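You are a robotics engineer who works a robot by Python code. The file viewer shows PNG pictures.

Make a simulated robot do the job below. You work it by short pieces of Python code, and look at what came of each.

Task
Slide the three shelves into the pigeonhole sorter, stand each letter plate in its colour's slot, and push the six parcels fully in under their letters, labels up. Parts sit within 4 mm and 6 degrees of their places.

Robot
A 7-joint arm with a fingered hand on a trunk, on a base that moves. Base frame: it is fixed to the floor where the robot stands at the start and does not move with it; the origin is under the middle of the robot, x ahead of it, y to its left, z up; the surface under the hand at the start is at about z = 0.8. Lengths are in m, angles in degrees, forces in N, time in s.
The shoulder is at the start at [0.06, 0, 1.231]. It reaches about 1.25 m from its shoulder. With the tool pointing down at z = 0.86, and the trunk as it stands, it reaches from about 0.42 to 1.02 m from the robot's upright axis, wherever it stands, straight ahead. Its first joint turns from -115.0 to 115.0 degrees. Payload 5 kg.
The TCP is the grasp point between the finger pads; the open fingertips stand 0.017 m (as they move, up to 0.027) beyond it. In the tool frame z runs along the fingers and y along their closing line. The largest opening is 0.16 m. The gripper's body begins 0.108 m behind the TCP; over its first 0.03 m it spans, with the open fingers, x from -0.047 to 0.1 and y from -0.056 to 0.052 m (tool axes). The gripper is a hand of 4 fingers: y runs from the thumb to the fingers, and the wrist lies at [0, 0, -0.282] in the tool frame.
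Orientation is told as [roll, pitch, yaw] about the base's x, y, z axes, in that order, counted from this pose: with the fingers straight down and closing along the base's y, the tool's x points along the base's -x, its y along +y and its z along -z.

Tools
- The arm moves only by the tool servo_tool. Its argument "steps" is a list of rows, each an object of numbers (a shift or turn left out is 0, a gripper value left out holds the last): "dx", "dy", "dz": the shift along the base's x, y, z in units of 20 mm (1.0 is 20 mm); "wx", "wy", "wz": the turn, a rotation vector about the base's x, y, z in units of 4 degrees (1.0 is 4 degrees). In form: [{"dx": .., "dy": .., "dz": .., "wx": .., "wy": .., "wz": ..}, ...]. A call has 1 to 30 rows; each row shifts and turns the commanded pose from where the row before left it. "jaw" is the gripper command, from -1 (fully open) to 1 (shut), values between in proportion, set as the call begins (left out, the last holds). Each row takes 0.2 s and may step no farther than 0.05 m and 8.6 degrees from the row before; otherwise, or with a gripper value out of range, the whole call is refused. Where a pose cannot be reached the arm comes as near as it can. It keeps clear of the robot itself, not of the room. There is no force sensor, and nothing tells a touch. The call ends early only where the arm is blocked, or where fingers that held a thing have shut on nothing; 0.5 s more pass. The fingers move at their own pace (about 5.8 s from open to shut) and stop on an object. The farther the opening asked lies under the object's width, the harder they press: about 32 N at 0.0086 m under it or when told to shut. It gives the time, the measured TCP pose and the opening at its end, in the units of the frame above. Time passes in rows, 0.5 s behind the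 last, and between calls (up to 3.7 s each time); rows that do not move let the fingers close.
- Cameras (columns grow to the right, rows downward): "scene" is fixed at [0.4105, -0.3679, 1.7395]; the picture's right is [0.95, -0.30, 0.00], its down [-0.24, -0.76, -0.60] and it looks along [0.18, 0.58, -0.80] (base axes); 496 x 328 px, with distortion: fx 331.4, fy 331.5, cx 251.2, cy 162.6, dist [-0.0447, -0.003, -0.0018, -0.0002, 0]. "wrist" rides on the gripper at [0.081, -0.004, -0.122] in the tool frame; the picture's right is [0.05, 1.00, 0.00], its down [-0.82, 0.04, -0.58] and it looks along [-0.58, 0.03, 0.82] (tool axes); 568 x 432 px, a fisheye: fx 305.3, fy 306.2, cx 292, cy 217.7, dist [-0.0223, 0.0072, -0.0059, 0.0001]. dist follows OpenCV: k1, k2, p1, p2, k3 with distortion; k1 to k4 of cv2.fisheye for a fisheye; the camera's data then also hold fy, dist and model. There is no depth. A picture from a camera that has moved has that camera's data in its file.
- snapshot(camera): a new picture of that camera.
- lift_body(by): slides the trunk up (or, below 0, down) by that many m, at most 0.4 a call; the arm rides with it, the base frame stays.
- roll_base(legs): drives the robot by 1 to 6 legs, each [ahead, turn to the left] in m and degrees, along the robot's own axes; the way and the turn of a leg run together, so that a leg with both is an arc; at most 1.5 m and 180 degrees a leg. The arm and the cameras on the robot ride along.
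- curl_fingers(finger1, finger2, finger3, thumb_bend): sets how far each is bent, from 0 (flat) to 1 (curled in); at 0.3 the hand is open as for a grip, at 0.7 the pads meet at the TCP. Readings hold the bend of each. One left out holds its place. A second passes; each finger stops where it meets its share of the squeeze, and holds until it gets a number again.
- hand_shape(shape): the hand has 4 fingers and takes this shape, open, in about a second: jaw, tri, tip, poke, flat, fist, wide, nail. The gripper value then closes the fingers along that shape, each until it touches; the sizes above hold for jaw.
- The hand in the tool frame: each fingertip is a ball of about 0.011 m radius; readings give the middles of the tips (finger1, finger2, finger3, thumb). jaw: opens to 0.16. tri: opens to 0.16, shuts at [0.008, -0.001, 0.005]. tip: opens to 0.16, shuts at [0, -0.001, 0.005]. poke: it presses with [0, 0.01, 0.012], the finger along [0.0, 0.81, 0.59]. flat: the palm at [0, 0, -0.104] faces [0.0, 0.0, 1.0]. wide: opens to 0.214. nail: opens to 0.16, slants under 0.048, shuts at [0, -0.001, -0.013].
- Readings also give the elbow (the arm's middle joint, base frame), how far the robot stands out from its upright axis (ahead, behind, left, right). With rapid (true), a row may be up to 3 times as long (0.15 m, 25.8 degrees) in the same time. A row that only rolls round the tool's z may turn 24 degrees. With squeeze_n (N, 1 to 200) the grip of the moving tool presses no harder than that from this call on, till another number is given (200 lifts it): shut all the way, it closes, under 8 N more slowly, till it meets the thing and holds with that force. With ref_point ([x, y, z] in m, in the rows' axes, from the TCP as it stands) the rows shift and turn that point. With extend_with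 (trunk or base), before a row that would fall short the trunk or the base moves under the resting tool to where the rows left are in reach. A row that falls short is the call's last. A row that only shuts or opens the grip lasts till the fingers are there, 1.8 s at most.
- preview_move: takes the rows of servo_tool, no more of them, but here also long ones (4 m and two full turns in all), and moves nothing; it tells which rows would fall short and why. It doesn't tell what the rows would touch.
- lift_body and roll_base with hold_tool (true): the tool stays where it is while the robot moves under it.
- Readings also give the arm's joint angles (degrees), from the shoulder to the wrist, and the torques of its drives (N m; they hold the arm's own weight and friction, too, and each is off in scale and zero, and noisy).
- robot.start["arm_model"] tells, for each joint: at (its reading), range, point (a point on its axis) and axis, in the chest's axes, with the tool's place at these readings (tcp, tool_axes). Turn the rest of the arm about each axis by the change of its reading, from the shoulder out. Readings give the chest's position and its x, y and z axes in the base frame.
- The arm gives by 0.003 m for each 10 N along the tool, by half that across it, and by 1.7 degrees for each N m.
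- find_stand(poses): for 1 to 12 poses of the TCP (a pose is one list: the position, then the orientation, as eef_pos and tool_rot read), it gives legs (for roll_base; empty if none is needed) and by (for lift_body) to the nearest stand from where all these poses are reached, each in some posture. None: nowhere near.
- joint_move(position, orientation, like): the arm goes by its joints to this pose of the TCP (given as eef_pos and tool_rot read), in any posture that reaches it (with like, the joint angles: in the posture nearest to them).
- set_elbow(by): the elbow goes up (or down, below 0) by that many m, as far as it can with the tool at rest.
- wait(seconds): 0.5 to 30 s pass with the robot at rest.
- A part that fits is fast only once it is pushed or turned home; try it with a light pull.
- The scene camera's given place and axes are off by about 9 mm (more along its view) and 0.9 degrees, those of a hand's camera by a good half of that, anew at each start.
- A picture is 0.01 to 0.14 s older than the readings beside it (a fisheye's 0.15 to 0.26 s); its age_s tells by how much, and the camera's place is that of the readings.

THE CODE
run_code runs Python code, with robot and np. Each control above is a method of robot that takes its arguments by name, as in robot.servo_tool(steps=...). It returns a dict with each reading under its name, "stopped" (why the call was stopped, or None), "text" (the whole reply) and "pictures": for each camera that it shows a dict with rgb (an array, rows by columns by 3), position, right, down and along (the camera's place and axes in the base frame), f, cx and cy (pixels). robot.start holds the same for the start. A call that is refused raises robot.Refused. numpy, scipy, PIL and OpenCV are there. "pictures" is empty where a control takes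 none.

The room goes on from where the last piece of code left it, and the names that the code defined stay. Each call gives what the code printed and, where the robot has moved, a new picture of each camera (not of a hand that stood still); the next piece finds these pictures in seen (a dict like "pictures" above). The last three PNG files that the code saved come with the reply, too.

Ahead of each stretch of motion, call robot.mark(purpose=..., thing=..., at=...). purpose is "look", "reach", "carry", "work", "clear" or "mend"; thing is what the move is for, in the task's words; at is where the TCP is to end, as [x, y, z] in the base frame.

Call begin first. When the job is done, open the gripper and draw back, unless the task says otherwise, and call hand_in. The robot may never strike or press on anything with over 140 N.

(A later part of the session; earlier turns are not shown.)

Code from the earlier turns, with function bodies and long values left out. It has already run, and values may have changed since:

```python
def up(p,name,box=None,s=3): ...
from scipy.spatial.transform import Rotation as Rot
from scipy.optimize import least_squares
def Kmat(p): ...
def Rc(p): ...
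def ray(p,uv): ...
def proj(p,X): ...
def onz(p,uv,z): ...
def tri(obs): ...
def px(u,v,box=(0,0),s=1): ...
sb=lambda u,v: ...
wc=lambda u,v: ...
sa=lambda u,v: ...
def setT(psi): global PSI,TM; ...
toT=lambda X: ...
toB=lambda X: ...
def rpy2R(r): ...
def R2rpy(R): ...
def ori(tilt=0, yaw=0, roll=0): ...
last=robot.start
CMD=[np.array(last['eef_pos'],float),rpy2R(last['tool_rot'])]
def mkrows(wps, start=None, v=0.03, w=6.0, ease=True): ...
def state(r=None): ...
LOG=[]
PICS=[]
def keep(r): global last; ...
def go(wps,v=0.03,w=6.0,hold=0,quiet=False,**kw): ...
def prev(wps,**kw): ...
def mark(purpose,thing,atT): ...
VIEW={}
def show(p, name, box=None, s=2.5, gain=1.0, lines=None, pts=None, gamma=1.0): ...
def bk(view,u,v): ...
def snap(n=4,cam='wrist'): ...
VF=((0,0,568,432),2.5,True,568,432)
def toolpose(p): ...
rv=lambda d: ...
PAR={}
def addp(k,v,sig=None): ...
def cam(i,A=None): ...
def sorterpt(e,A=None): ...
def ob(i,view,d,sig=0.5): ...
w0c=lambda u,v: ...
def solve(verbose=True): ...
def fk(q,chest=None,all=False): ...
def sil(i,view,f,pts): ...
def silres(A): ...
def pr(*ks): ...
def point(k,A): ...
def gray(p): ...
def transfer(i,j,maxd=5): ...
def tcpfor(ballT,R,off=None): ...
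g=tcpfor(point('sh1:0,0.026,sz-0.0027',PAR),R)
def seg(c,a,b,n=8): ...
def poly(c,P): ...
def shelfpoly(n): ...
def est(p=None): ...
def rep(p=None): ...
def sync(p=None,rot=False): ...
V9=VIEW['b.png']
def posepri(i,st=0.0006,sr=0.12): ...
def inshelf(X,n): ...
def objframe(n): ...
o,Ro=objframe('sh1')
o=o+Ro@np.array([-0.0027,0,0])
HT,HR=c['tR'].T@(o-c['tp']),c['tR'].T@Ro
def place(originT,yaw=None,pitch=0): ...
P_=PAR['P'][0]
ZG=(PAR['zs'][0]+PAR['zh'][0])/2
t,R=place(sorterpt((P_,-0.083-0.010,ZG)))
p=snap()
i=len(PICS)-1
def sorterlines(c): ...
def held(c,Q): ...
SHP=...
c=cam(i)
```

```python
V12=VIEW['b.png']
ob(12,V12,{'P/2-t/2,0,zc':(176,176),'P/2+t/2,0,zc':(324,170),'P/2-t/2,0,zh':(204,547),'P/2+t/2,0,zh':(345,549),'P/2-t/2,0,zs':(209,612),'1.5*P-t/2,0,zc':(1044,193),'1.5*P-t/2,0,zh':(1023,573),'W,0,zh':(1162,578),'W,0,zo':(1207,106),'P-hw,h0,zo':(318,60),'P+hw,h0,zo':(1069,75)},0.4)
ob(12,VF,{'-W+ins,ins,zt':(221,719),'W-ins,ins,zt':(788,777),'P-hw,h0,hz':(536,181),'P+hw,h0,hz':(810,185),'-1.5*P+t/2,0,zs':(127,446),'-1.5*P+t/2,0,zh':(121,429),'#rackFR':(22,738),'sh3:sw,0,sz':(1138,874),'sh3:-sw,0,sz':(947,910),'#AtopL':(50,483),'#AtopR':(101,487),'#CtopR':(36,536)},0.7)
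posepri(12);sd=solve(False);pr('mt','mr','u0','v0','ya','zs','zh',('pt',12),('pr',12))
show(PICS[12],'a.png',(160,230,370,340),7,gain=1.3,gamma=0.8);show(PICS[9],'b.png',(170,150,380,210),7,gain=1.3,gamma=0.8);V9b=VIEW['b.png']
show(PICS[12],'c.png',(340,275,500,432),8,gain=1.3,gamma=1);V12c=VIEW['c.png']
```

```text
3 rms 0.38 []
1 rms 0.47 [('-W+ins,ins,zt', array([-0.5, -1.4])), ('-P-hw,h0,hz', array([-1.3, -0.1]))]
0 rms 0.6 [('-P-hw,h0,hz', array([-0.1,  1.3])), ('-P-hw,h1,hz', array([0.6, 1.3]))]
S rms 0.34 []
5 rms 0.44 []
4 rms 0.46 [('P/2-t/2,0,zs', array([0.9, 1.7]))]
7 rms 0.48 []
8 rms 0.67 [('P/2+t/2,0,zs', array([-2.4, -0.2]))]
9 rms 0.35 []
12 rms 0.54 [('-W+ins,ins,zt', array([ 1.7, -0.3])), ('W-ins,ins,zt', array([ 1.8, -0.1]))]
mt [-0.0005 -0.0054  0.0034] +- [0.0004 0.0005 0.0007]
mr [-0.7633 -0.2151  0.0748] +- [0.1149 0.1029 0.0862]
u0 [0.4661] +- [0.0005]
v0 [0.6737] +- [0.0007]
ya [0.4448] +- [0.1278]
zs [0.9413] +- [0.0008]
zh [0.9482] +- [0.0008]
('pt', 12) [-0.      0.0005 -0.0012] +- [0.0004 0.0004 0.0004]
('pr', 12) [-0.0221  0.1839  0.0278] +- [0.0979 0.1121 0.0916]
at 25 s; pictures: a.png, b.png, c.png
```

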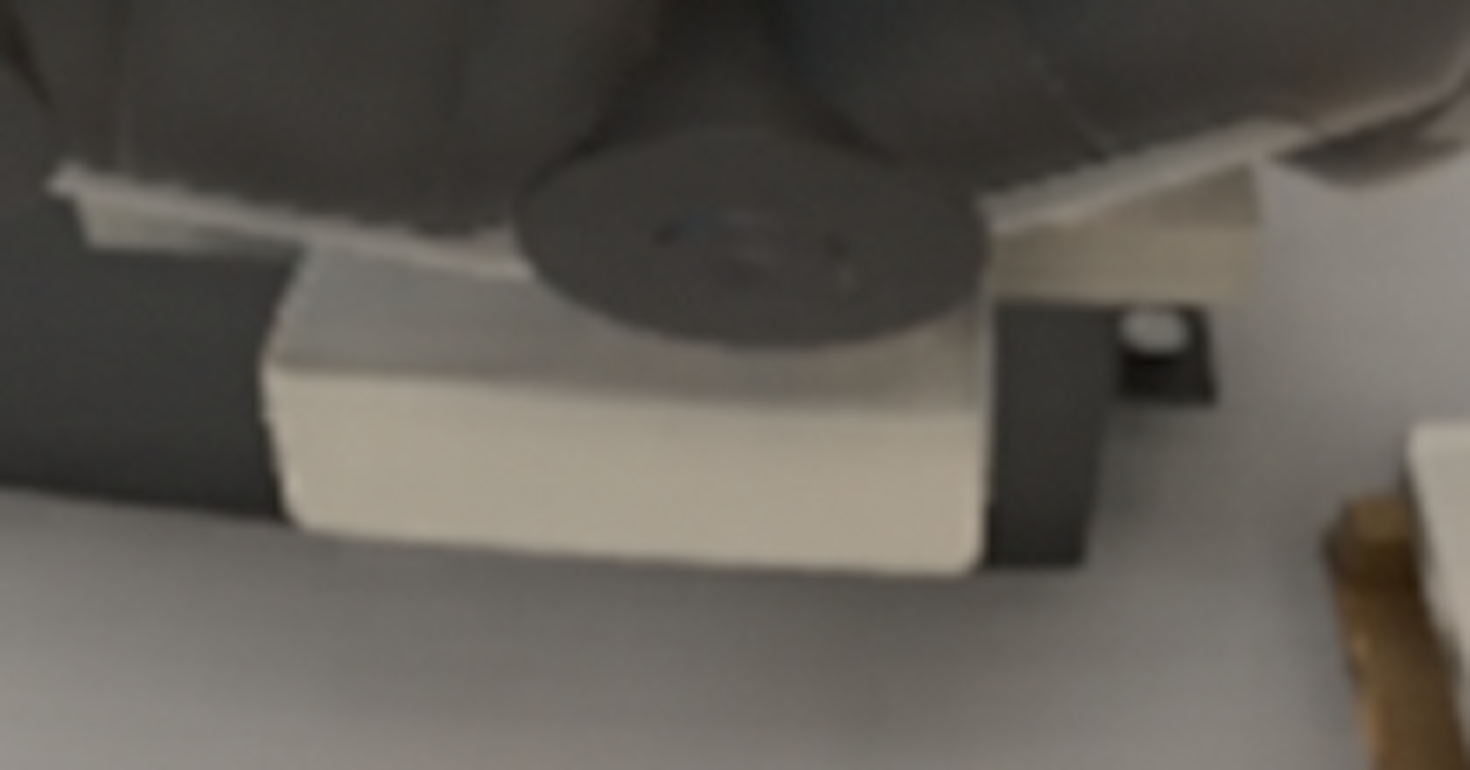

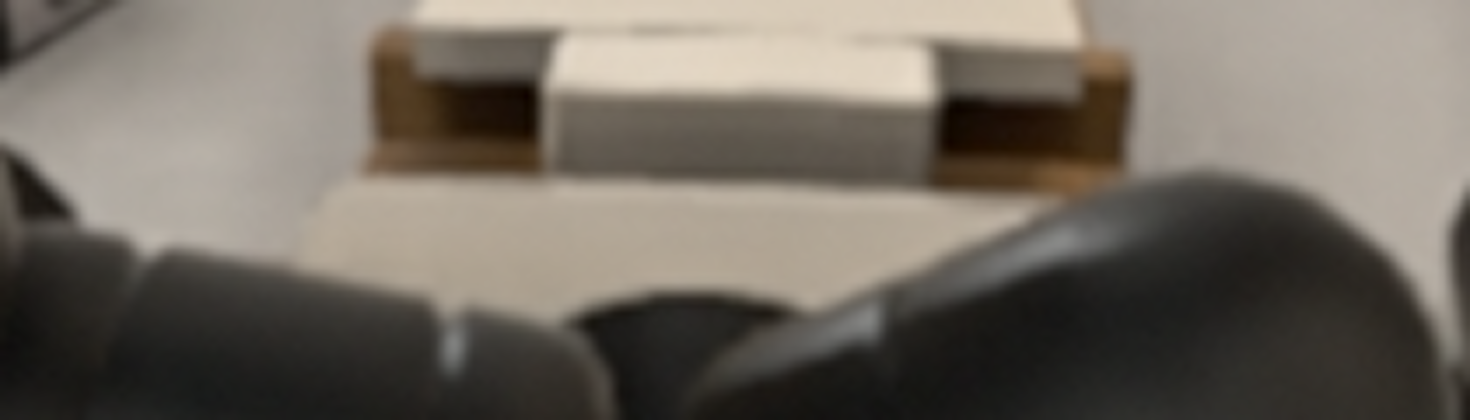

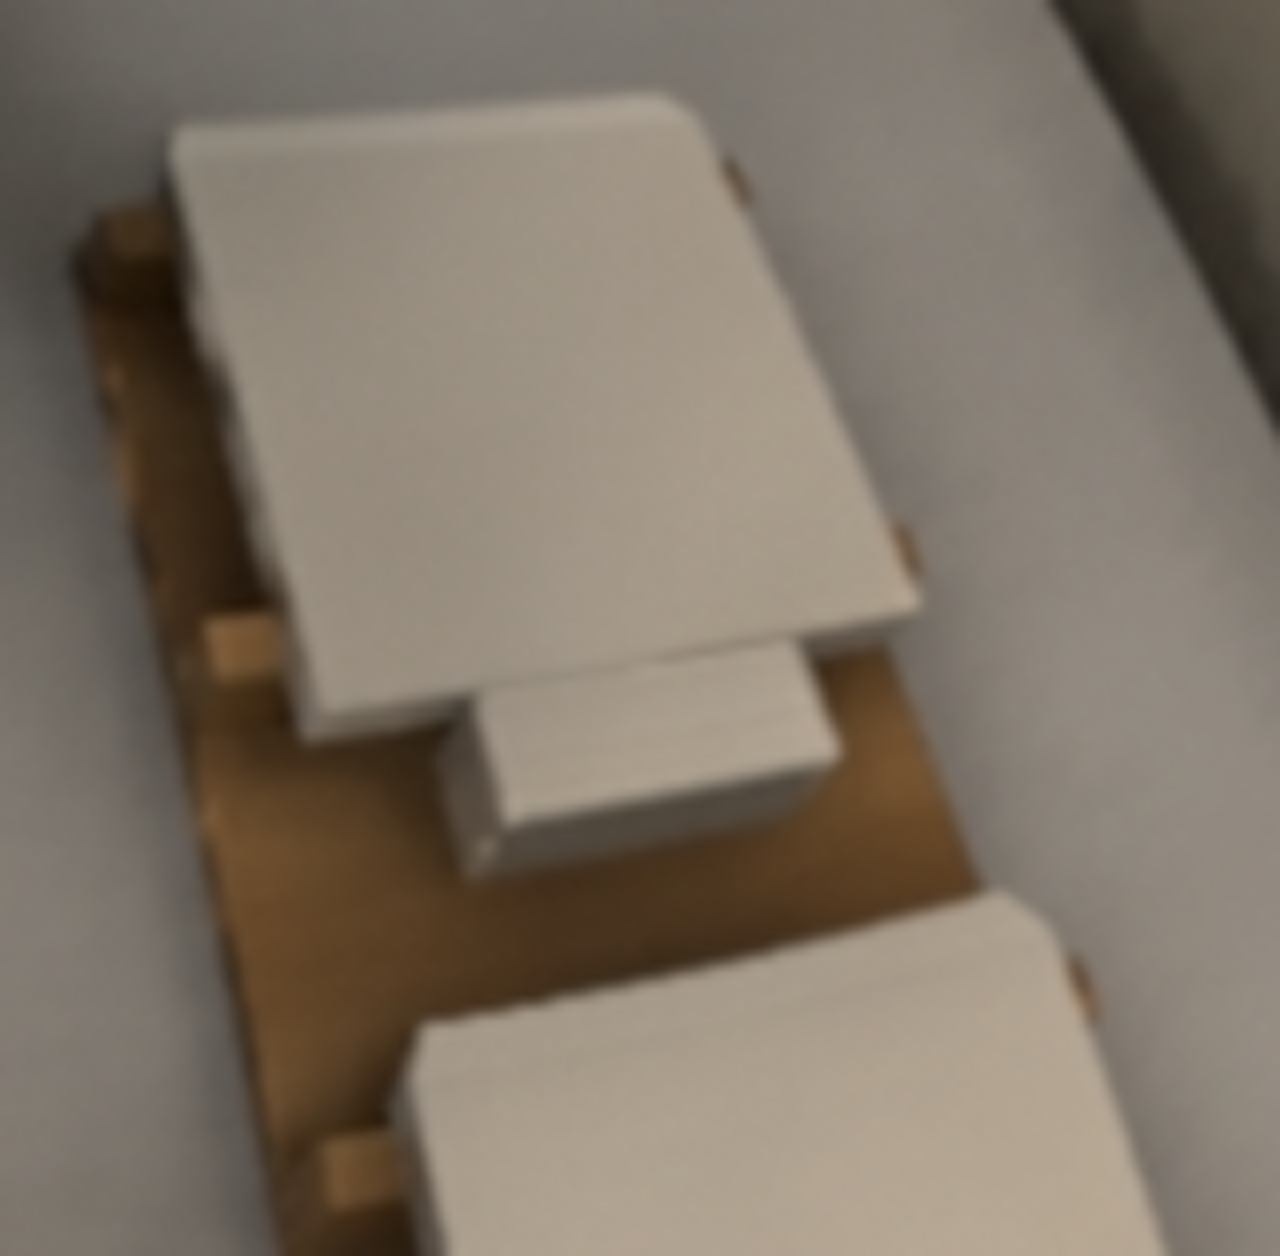

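```python
addp('fw',.033,.005);addp('ft',.002,.0006)
ob(12,V12c,{'sh3:-fw,SL,sz-ft':(175,128),'sh3:fw,SL,sz-ft':(665,92),'sh2:-fw,SL,sz-ft':(422,1025),'sh2:fw,SL,sz-ft':(1003,890),'sh3:-tw,-td,sz-tt':(510,825),'sh3:tw,-td,sz-tt':(842,756)},0.6)
ob(9,V9b,{'sh1:-fw,SL,sz-ft':(345,178),'sh2:-sw,0,sz':(410,27),'sh2:sw,0,sz':(1084,53),'sh2:-sw,0,sz-sth':(416,77),'sh2:sw,0,sz-sth':(1082,102),'sh2:-tw,-td,sz-tt':(541,90),'sh2:tw,-td,sz-tt':(942,106)},0.6)
sd=solve(False);pr('fw','ft','SL','sh1','sh2','sh3','sz')
g_=lambda k:PAR[k][0]
def shm(e):
    d={kk:v[0] for kk,v in PAR.items() if isinstance(kk,str) and len(v)==1};d['sz']=0.003;return np.array(eval(e,{},d),float)
def fithand(i,pts,edges=(),st=(0.002,0.006,0.002),sr=(2,1,1),piv=(0,0.026,0)):
    # pts: [(model xyz, uv)], edges: [(model a, model b, uv)]
    global HT,HR
    c=cam(i);piv=np.array(piv)
    def pose(x):
        R=HR@rv(x[3:]);return HT+x[:3]+HR@piv-R@piv,R
    def res(x):
        t,R=pose(x);f=lambda Q:proj(c,c['tp']+(t+np.atleast_2d(Q)@R.T)@c['tR'].T);out=[]
        for Q,uv in pts: out+=list((f(Q)[0]-uv)/0.5)
        for a,b,uv in edges:
            L=f(np.linspace(a,b,60));j=min(np.argmin(np.linalg.norm(L-uv,axis=1)),58);d=L[j+1]-L[j];d/=np.linalg.norm(d);e=uv-L[j];out.append((d[0]*e[1]-d[1]*e[0])/0.4)
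        return np.r_[out,x[:3]/st,x[3:]/sr]
    r=least_squares(res,np.zeros(6),x_scale=[.001]*3+[.5]*3)
    print('hand fit',(r.x[:3]*1000).round(1),r.x[3:].round(2),'res',(r.fun[:-6]*.5).round(1));HT,HR=pose(r.x)
def insorter(XT):
    d=np.atleast_2d(XT)-[g_('u0'),g_('v0'),0];return d@rv([0,0,g_('ya')])
c=cam(9);o,Ro=objframe('sh1');HT,HR=c['tR'].T@(o-c['tp']),c['tR'].T@Ro
pts=[(shm(k),bk(V9,*uv)) for k,uv in {'sw,0,sz':(1263,225),'-sw,0,sz-sth':(90,246),'sw,0,sz-sth':(1252,303),'-tw,-td,sz-tt':(258,368),'tw,-td,sz-tt':(996,413),'-tw,-td,sz-tb':(292,530),'tw,-td,sz-tb':(980,577)}.items()]+[(shm('-fw,SL,sz-ft'),bk(V12,305,607))]
fa,fb=shm('-fw,SL,sz-ft'),shm('fw,SL,sz-ft')
fithand(12,pts,[(fa,fb,bk(V12,520,609)),(fa,fb,bk(V12,930,620))])
c=cam(12);print(insorter(held(c,[[-.0365,g_('SL'),0],[.0365,g_('SL'),0],[-.0365,0,0],[.0365,0,0]]))-[g_('P'),0,(g_('zs')+g_('zh'))/2])
```

```text
3 rms 0.38 [('sh3:-tw,-td,sz-tb', array([1.2, 0. ]))]
1 rms 0.47 [('-W+ins,ins,zt', array([-0.5, -1.4])), ('-P-hw,h0,hz', array([-1.3, -0.1]))]
0 rms 0.6 [('-P-hw,h0,hz', array([-0.1,  1.2])), ('-P-hw,h1,hz', array([0.6, 1.2]))]
S rms 0.33 []
5 rms 0.44 []
4 rms 0.47 [('P/2-t/2,0,zs', array([0.9, 1.7]))]
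7 rms 0.48 []
8 rms 0.68 [('W-ins,ins,zt', array([1.3, 1. ])), ('P/2+t/2,0,zs', array([-2.4, -0.1]))]
9 rms 0.58 [('W-ins,ins,zt', array([1.3, 0.2])), ('sh1:-fw,SL,sz-ft', array([-2.6,  0. ]))]
12 rms 0.55 [('-W+ins,ins,zt', array([ 1.6, -0.3])), ('W-ins,ins,zt', array([ 1.7, -0.2])), ('sh3:sw,0,sz', array([-0.2, -1.3])), ('sh3:-sw,0,sz', array([-1.3, -0.4]))]
fw [0.0343] +- [0.0004]
ft [0.0014] +- [0.0005]
SL [0.084] +- [0.0006]
sh1 [0.692  0.3665 3.8732] +- [0.0006 0.0006 0.1659]
sh2 [0.6843 0.4864 3.713 ] +- [0.0005 0.0008 0.2989]
sh3 [0.6766 0.6058 4.1506] +- [0.0006 0.0008 0.2788]
sz [0.8232] +- [0.0008]
hand fit [ 0.1  4.6 -0.3] [-0.75 -0.09  0.52] res [-0.2 -0.3  1.2  0.   0.2  0.2 -0.4 -0.5 -0.   0.3 -0.4 -0.4  0.3  0.7 -0.7  0.3  0.  -0.3]
[[-0.0365 -0.0101  0.0005]
 [ 0.0365 -0.0096  0.0005]
 [-0.0359 -0.0941  0.0015]
 [ 0.0371 -0.0936  0.0015]]
at 25 s; pictures: none, as the robot has not moved
```

```python
def syncfit(i):
    c=cam(i);CMD[0]=c['tp'].copy();CMD[1]=c['tR'].copy()
syncfit(12);ZG=(g_('zs')+g_('zh'))/2;P_=g_('P')
t1,R=place(sorterpt((P_,-0.084-0.005,ZG)));t2,R=place(sorterpt((P_,-0.084+0.019,ZG)))
mark('work','first shelf',t2)
r=go([(t1,R),(t2,R)],v=0.004,hold=2)
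p=snap();rep();i=len(PICS)-1
c=cam(i);show(p,'a.png',(140,60,400,330),5,gain=1.3,gamma=0.8,lines=sorterlines(c)+poly(c,held(c,SHP)))
```

```text
t 26.9 stop None T [0.55   0.6316 0.9507] err [-0.2683 -2.2956  0.7028] rerr [-0.12 -0.32 -0.14] w 0.0513 bend [1.0, 0.52, 0.2, 0.54]
  tips [[0.0301, -0.0249, -0.0518], [0.0006, 0.0478, 0.0058], [-0.03, 0.104, -0.0033], [-0.0001, -0.0441, 0.0038]] q [16.3, 49.3, 28.9, 97.5, -12.2, 22.0, -128.8] tau [-3.5, -41.75, 13.92, -14.79, 1.13, -2.46, 0.15]
pic 13 wrist t None sd 2.42
est [0.5505 0.6311 0.9509] err [ 0.3 -2.8  0.9] rerr [-0.09 -0.3  -0.18] cam-eef [ 1.  -1.1  0.3]
at 27 s; pictures: scene, wrist, a.png
```

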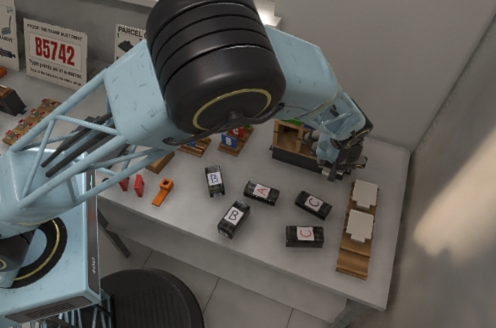

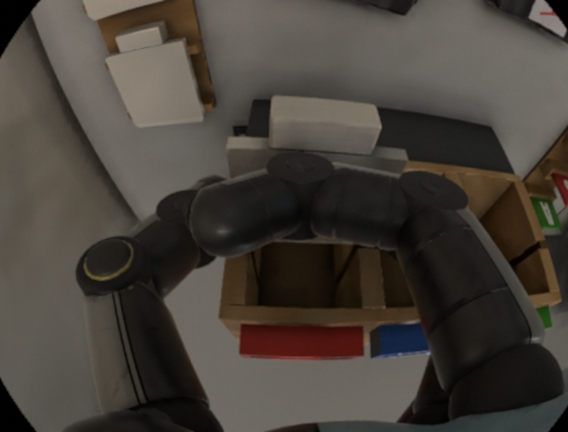

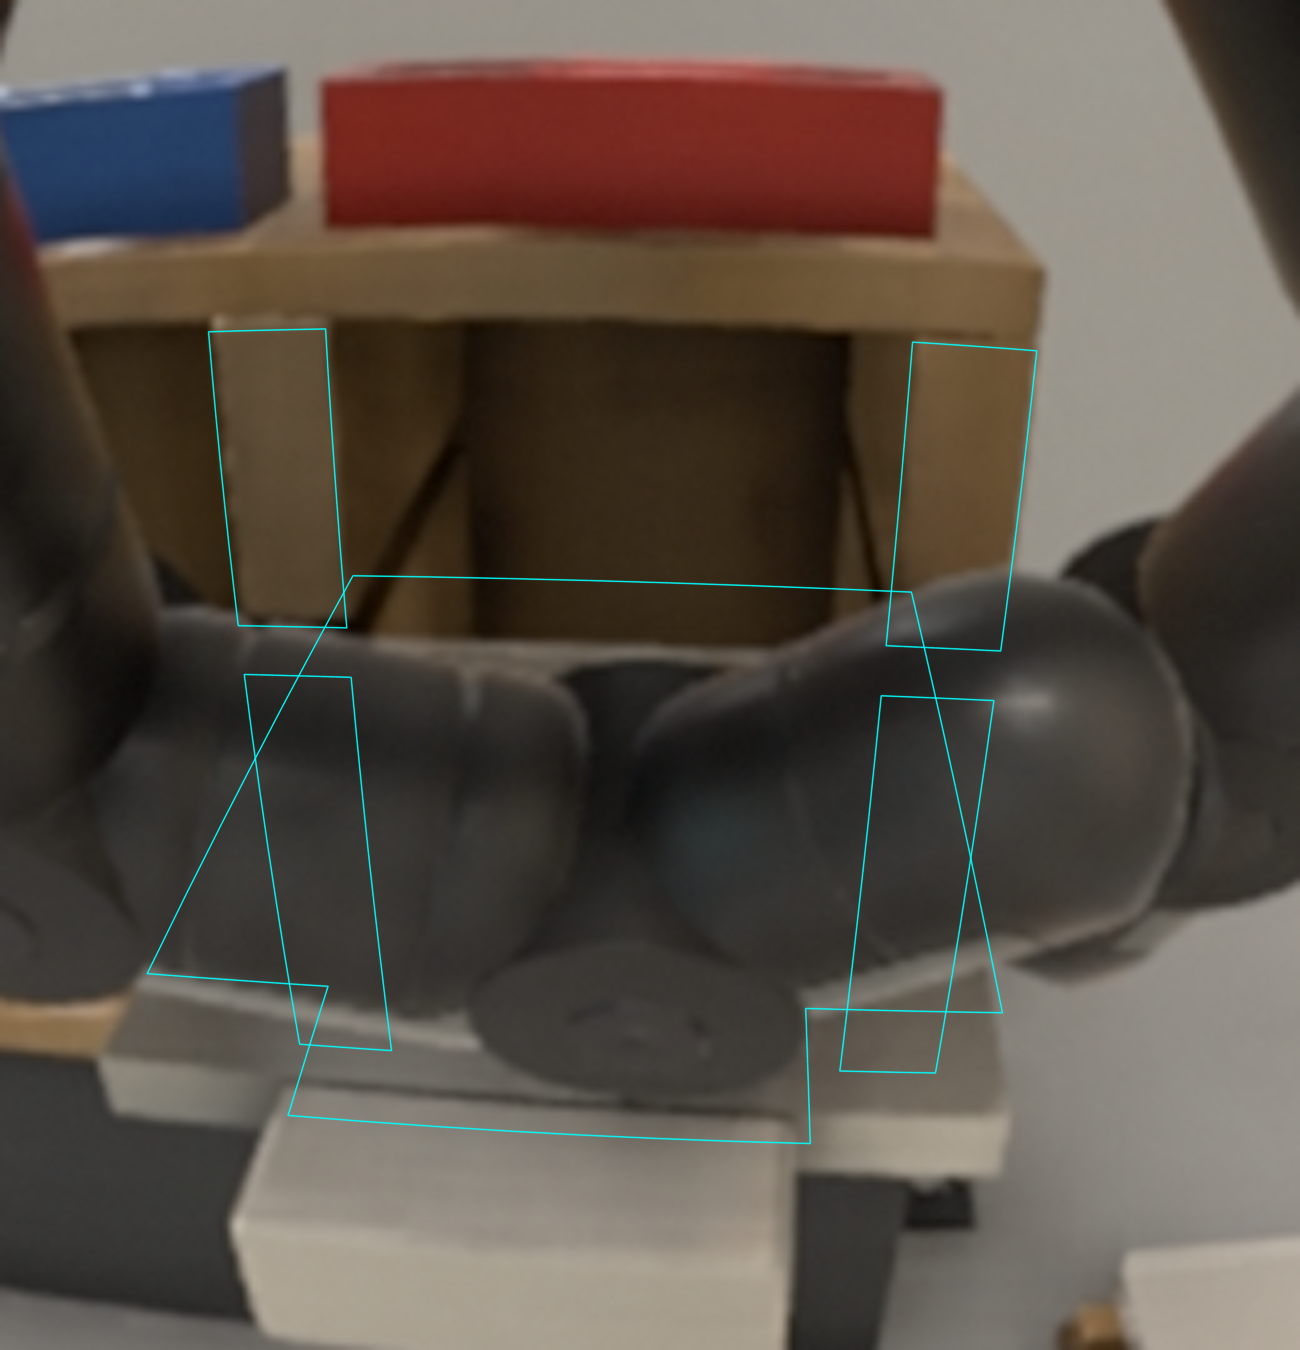

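```python
show(PICS[13],'a.png',(170,65,380,215),7,gain=1.4,gamma=0.75);V13=VIEW['a.png']
show(PICS[13],'b.png',(150,240,360,350),7,gain=1.3,gamma=0.8);V13b=VIEW['b.png']
show(PICS[12],'c.png',(190,155,235,195),24,gain=1.5,gamma=0.7)
def wrench(r1,r0):
    t,R,pts=fk(r1['joint angles'],all=True);q=np.array(r1['joint angles']);J=[]
    for j in range(7):
        dq=q.copy();dq[j]+=0.01;t2,R2,_=fk(dq,all=True);J.append(np.r_[t2-t,Rot.from_matrix(R2@np.linalg.inv(R)).as_rotvec()]/np.radians(0.01))
    J=np.array(J);d=np.array(r1['joint torques'])-np.array(r0['joint torques']);w=1/np.array([.6,.8,.5,.5,.12,.12,.08])
    F=np.linalg.lstsq(J[:,:3]*w[:,None],d*w,rcond=None)[0];return toT(F).round(1)
print('force the hand exerts',wrench(LOG[-1],LOG[-2]))
```

```text
force the hand exerts [-0.1 10.9  0.1]
at 27 s; pictures: a.png, b.png, c.png
```

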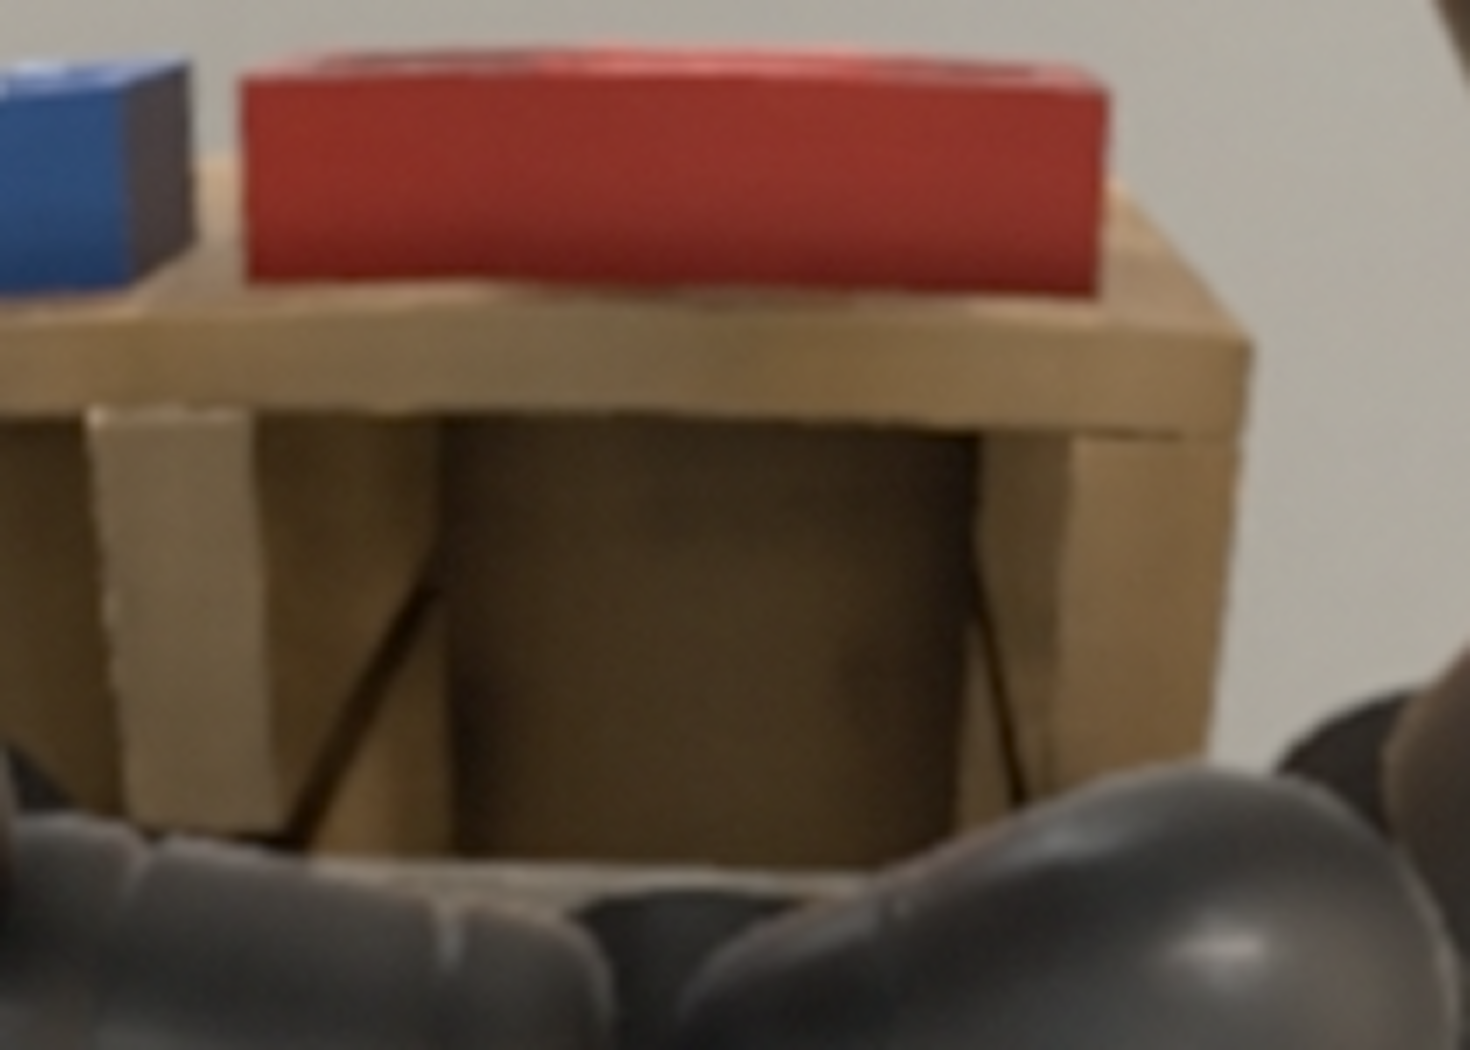

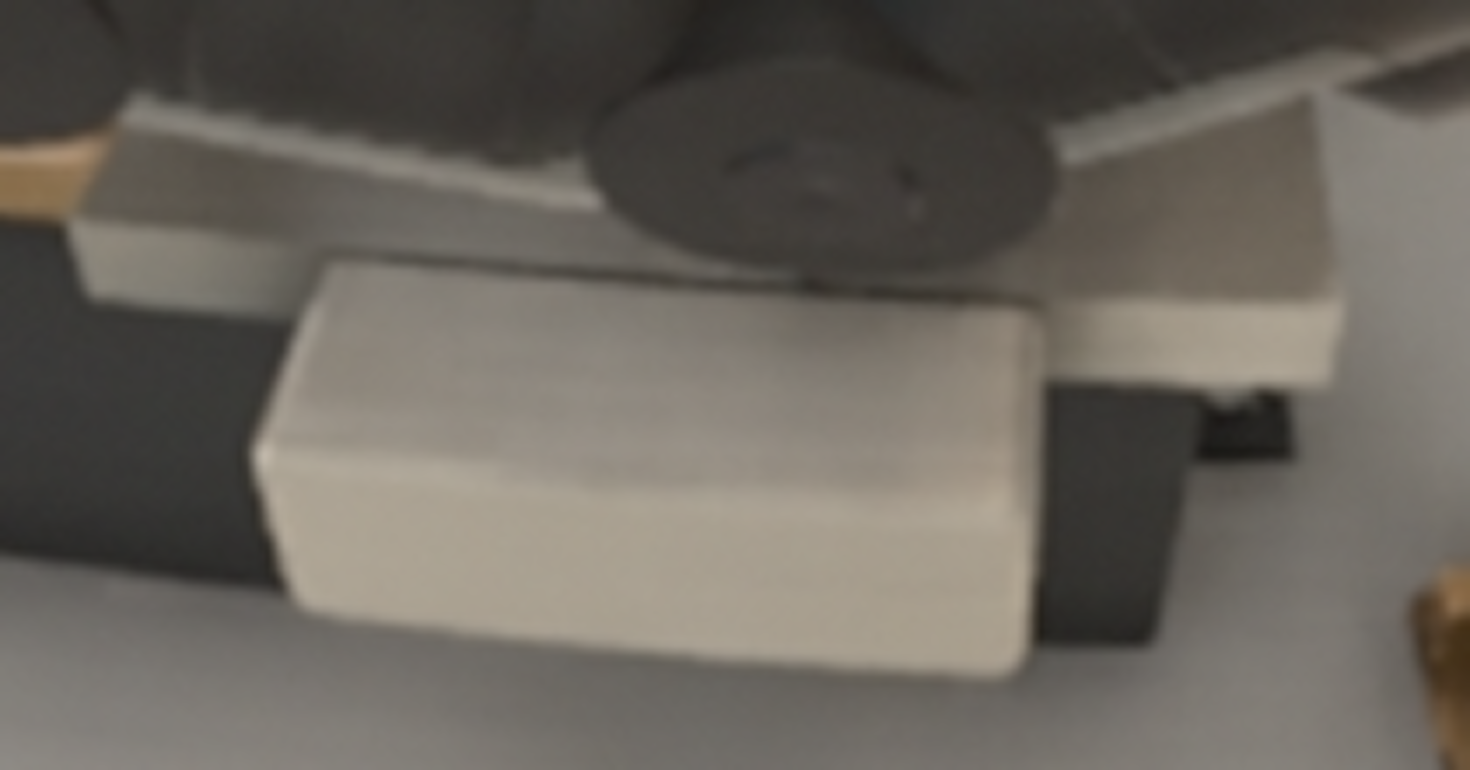

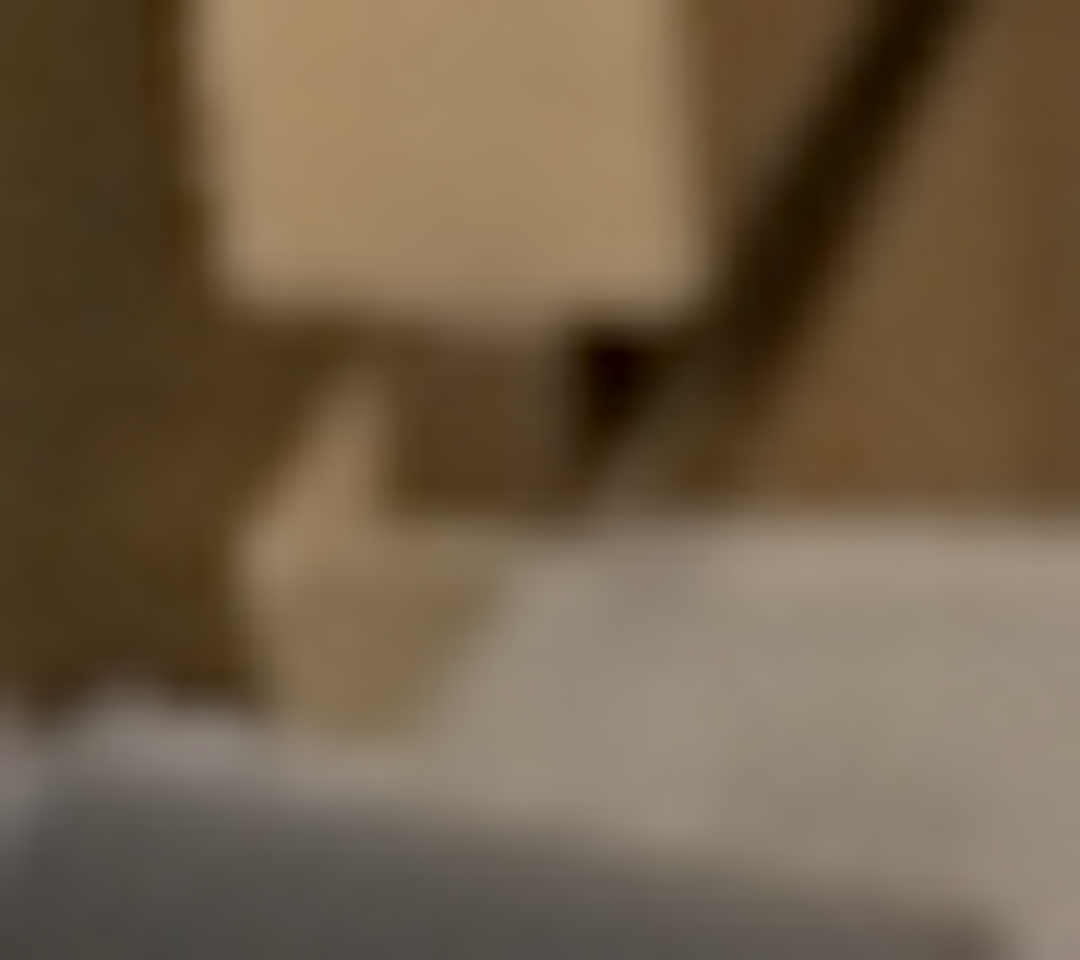

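```python
V12z=VIEW['c.png']
ob(13,V13,{'P/2-t/2,0,zc':(88,415),'P/2+t/2,0,zc':(251,411),'P/2-t/2,0,zh':(128,822),'P/2+t/2,0,zh':(279,829),'1.5*P-t/2,0,zc':(1077,436),'W,0,zc':(1245,440),'W,0,zo':(1255,342),'P-hw,h0,zo':(246,283),'P+hw,h0,zo':(1100,301),'P-hw,h0,hz':(240,80),'P+hw,h0,hz':(1113,92)},0.4)
ob(13,V13b,{'W-ins,ins,zt':(1155,646)},0.7)
posepri(13);sd=solve(False);pr(('pt',13),('pr',13))
HT0,HR0=HT.copy(),HR.copy()
pts=[(shm(k),bk(V13b,*uv)) for k,uv in {'-sw,0,sz':(66,218),'sw,0,sz':(1344,302),'-sw,0,sz-sth':(90,299),'sw,0,sz-sth':(1331,387),'-tw,-td,sz-tt':(248,456),'tw,-td,sz-tt':(1040,522),'-tw,-td,sz-tb':(295,612),'tw,-td,sz-tb':(1025,680),'-tw,0,sz-tt':(327,258),'tw,0,sz-tt':(1043,310)}.items()]
HT=HT0+HR0@np.array([0,-0.013,0])
fithand(13,pts,[(fa,fb,bk(V13,400,857)),(fa,fb,bk(V13,620,865)),(fa,fb,bk(V13,840,872)),(shm('sw,0,sz'),shm('sw,SL,sz'),bk(V13b,1313,100)),(shm('-sw,0,sz'),shm('-sw,SL,sz'),bk(V13b,112,135))],st=(.006,.003,.003),sr=(3,1,1.5),piv=(0,0.039,0))
c=cam(13);CN=[[-.0365,g_('SL'),0],[.0365,g_('SL'),0],[-.0365,0,0],[.0365,0,0]]
print(insorter(held(c,CN))-[g_('P'),0,(g_('zs')+g_('zh'))/2])
print('web',insorter(toT(onz(cam(12),[bk(V12z,388,522),bk(V12z,570,525),bk(V12z,238,580)],g_('zs'))))-[g_('P')/2,0,0])
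print('balls in shelf frame',[(HR.T@(np.array(t)-HT)).round(4) for t in (last['fingertips'][1],last['fingertips'][3])])
show(PICS[4],'a.png',(380,160,430,205),20,gain=1.5,gamma=0.7);V4r=VIEW['a.png']
show(PICS[4],'b.png',(300,155,345,195),20,gain=1.5,gamma=0.7);V4m=VIEW['b.png']
```

```text
3 rms 0.38 [('sh3:-tw,-td,sz-tb', array([1.2, 0.1]))]
1 rms 0.47 [('-W+ins,ins,zt', array([-0.4, -1.5])), ('-P-hw,h0,hz', array([-1.2, -0.1]))]
0 rms 0.61 [('-P-hw,h0,hz', array([0.1, 1.3])), ('-P-hw,h1,hz', array([0.7, 1.3]))]
S rms 0.33 []
5 rms 0.44 []
4 rms 0.46 [('P/2-t/2,0,zs', array([0.9, 1.7]))]
7 rms 0.48 []
8 rms 0.69 [('W-ins,ins,zt', array([1.2, 1.1])), ('P/2+t/2,0,zs', array([-2.4, -0.1]))]
9 rms 0.58 [('W-ins,ins,zt', array([1.3, 0.3])), ('sh1:-fw,SL,sz-ft', array([-2.6,  0. ]))]
12 rms 0.56 [('-W+ins,ins,zt', array([ 1.8, -0.3])), ('W-ins,ins,zt', array([ 1.6, -0.2])), ('sh3:sw,0,sz', array([-0.2, -1.3])), ('sh3:-sw,0,sz', array([-1.3, -0.4]))]
13 rms 0.45 [('W-ins,ins,zt', array([ 1.4, -0.2]))]
('pt', 13) [-0.0004  0.0003 -0.0008] +- [0.0004 0.0004 0.0004]
('pr', 13) [-0.1044 -0.0031  0.0782] +- [0.1069 0.0988 0.1186]
hand fit [-0.4 -0.3  1.2] [-1.26 -0.74 -2.03] res [ 0.4 -0.8 -0.2 -1.1  0.7  0.1  0.2  0.  -0.4  0.8  0.2  0.9 -0.3 -0.1  0.1  0.3  0.  -0.4 -0.1 -0.1  0.   0.2  0.  -0.3 -0.1]
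[[-0.0342  0.0046 -0.0027]
 [ 0.0388  0.0018 -0.0013]
 [-0.0374 -0.0795 -0.0007]
 [ 0.0356 -0.0822  0.0007]]
web [[-0.0032  0.0008  0.9416]
 [ 0.0024  0.0008  0.9416]
 [-0.0067 -0.0033  0.9416]]
balls in shelf frame [array([-0.0443,  0.0374,  0.0012]), array([0.0476, 0.0401, 0.0018])]
at 27 s; pictures: a.png, b.png
```

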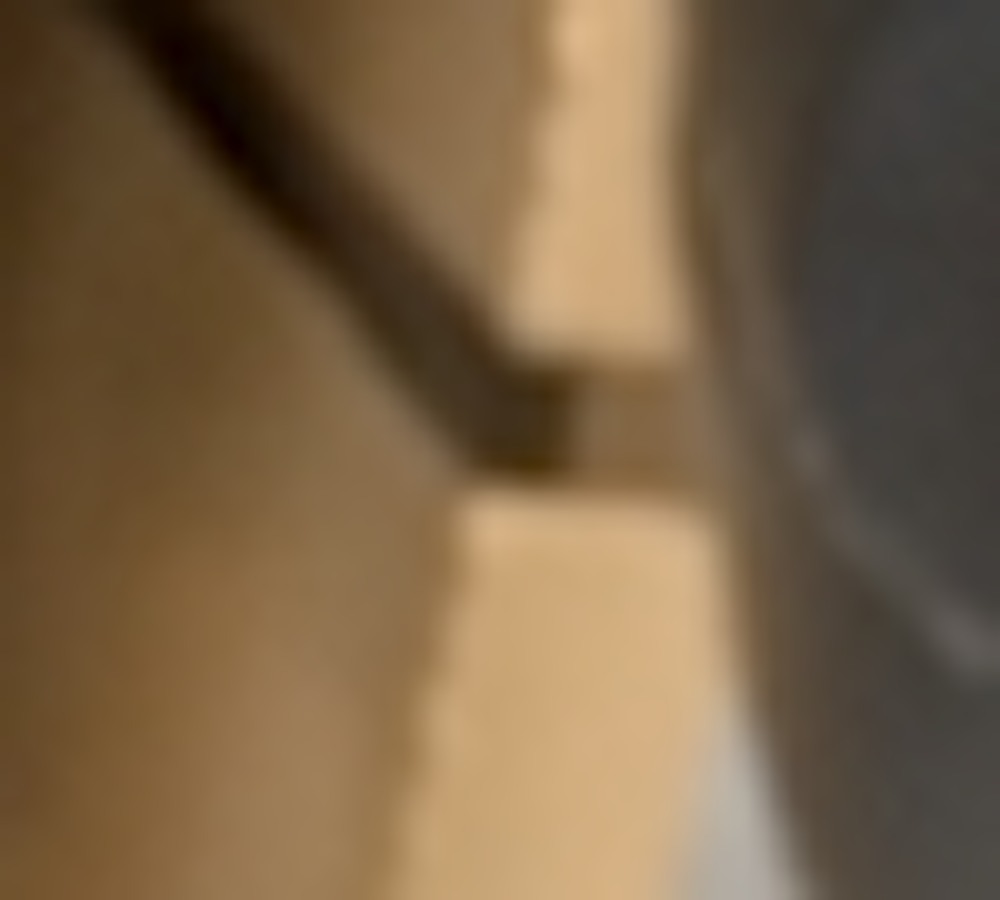

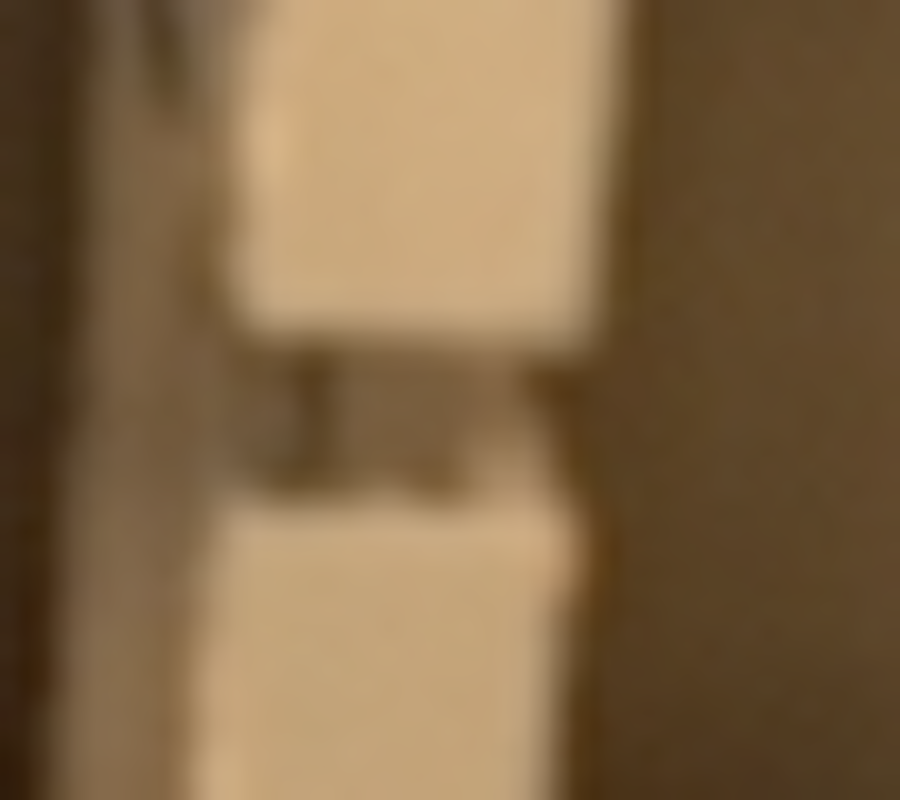

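```python
t=toT(CMD[0])+[-0.0012,-0.0065,0]
mark('mend','first shelf',t)
keep(robot.curl_fingers(finger3=0.0));state()
r=go([(t,CMD[1])],v=0.004,hold=3)
p=snap();rep();i=len(PICS)-1
show(p,'a.png',(170,65,380,215),7,gain=1.4,gamma=0.75)
show(p,'b.png',(150,240,360,350),7,gain=1.3,gamma=0.8)
```

```text
t 28.2 stop None T [0.5467 0.6343 0.9498] err [-3.6482  0.3551 -0.1972] rerr [ 0.08 -0.32 -0.04] w 0.0527 bend [1.0, 0.52, 0.07, 0.53]
  tips [[0.0301, -0.0249, -0.0518], [0.0001, 0.0453, 0.0075], [-0.0294, 0.1201, -0.0113], [0.0, -0.0463, 0.0044]] q [16.2, 49.4, 29.0, 97.3, -12.2, 22.0, -128.9] tau [3.0, -40.94, 8.81, -12.44, 0.41, -0.78, 0.1]
t 29.3 stop None T [0.5458 0.6289 0.949 ] err [-3.2937  1.4649 -0.9972] rerr [ 0.08 -0.41 -0.18] w 0.0523 bend [1.0, 0.52, 0.03, 0.54]
  tips [[0.0301, -0.0249, -0.0518], [0.0005, 0.0464, 0.0055], [-0.03, 0.1232, -0.0133], [-0.0003, -0.0451, 0.0037]] q [16.8, 49.0, 29.2, 98.4, -12.2, 21.3, -129.0] tau [2.01, -41.22, 8.53, -11.21, 0.36, -0.22, 0.13]
pic 14 wrist t None sd 1.91
est [0.5467 0.6288 0.9491] err [-2.4  1.3 -0.9] rerr [ 0.14 -0.42 -0.17] cam-eef [ 1.8 -0.3  0.2]
at 29 s; pictures: scene, wrist, a.png, b.png
```

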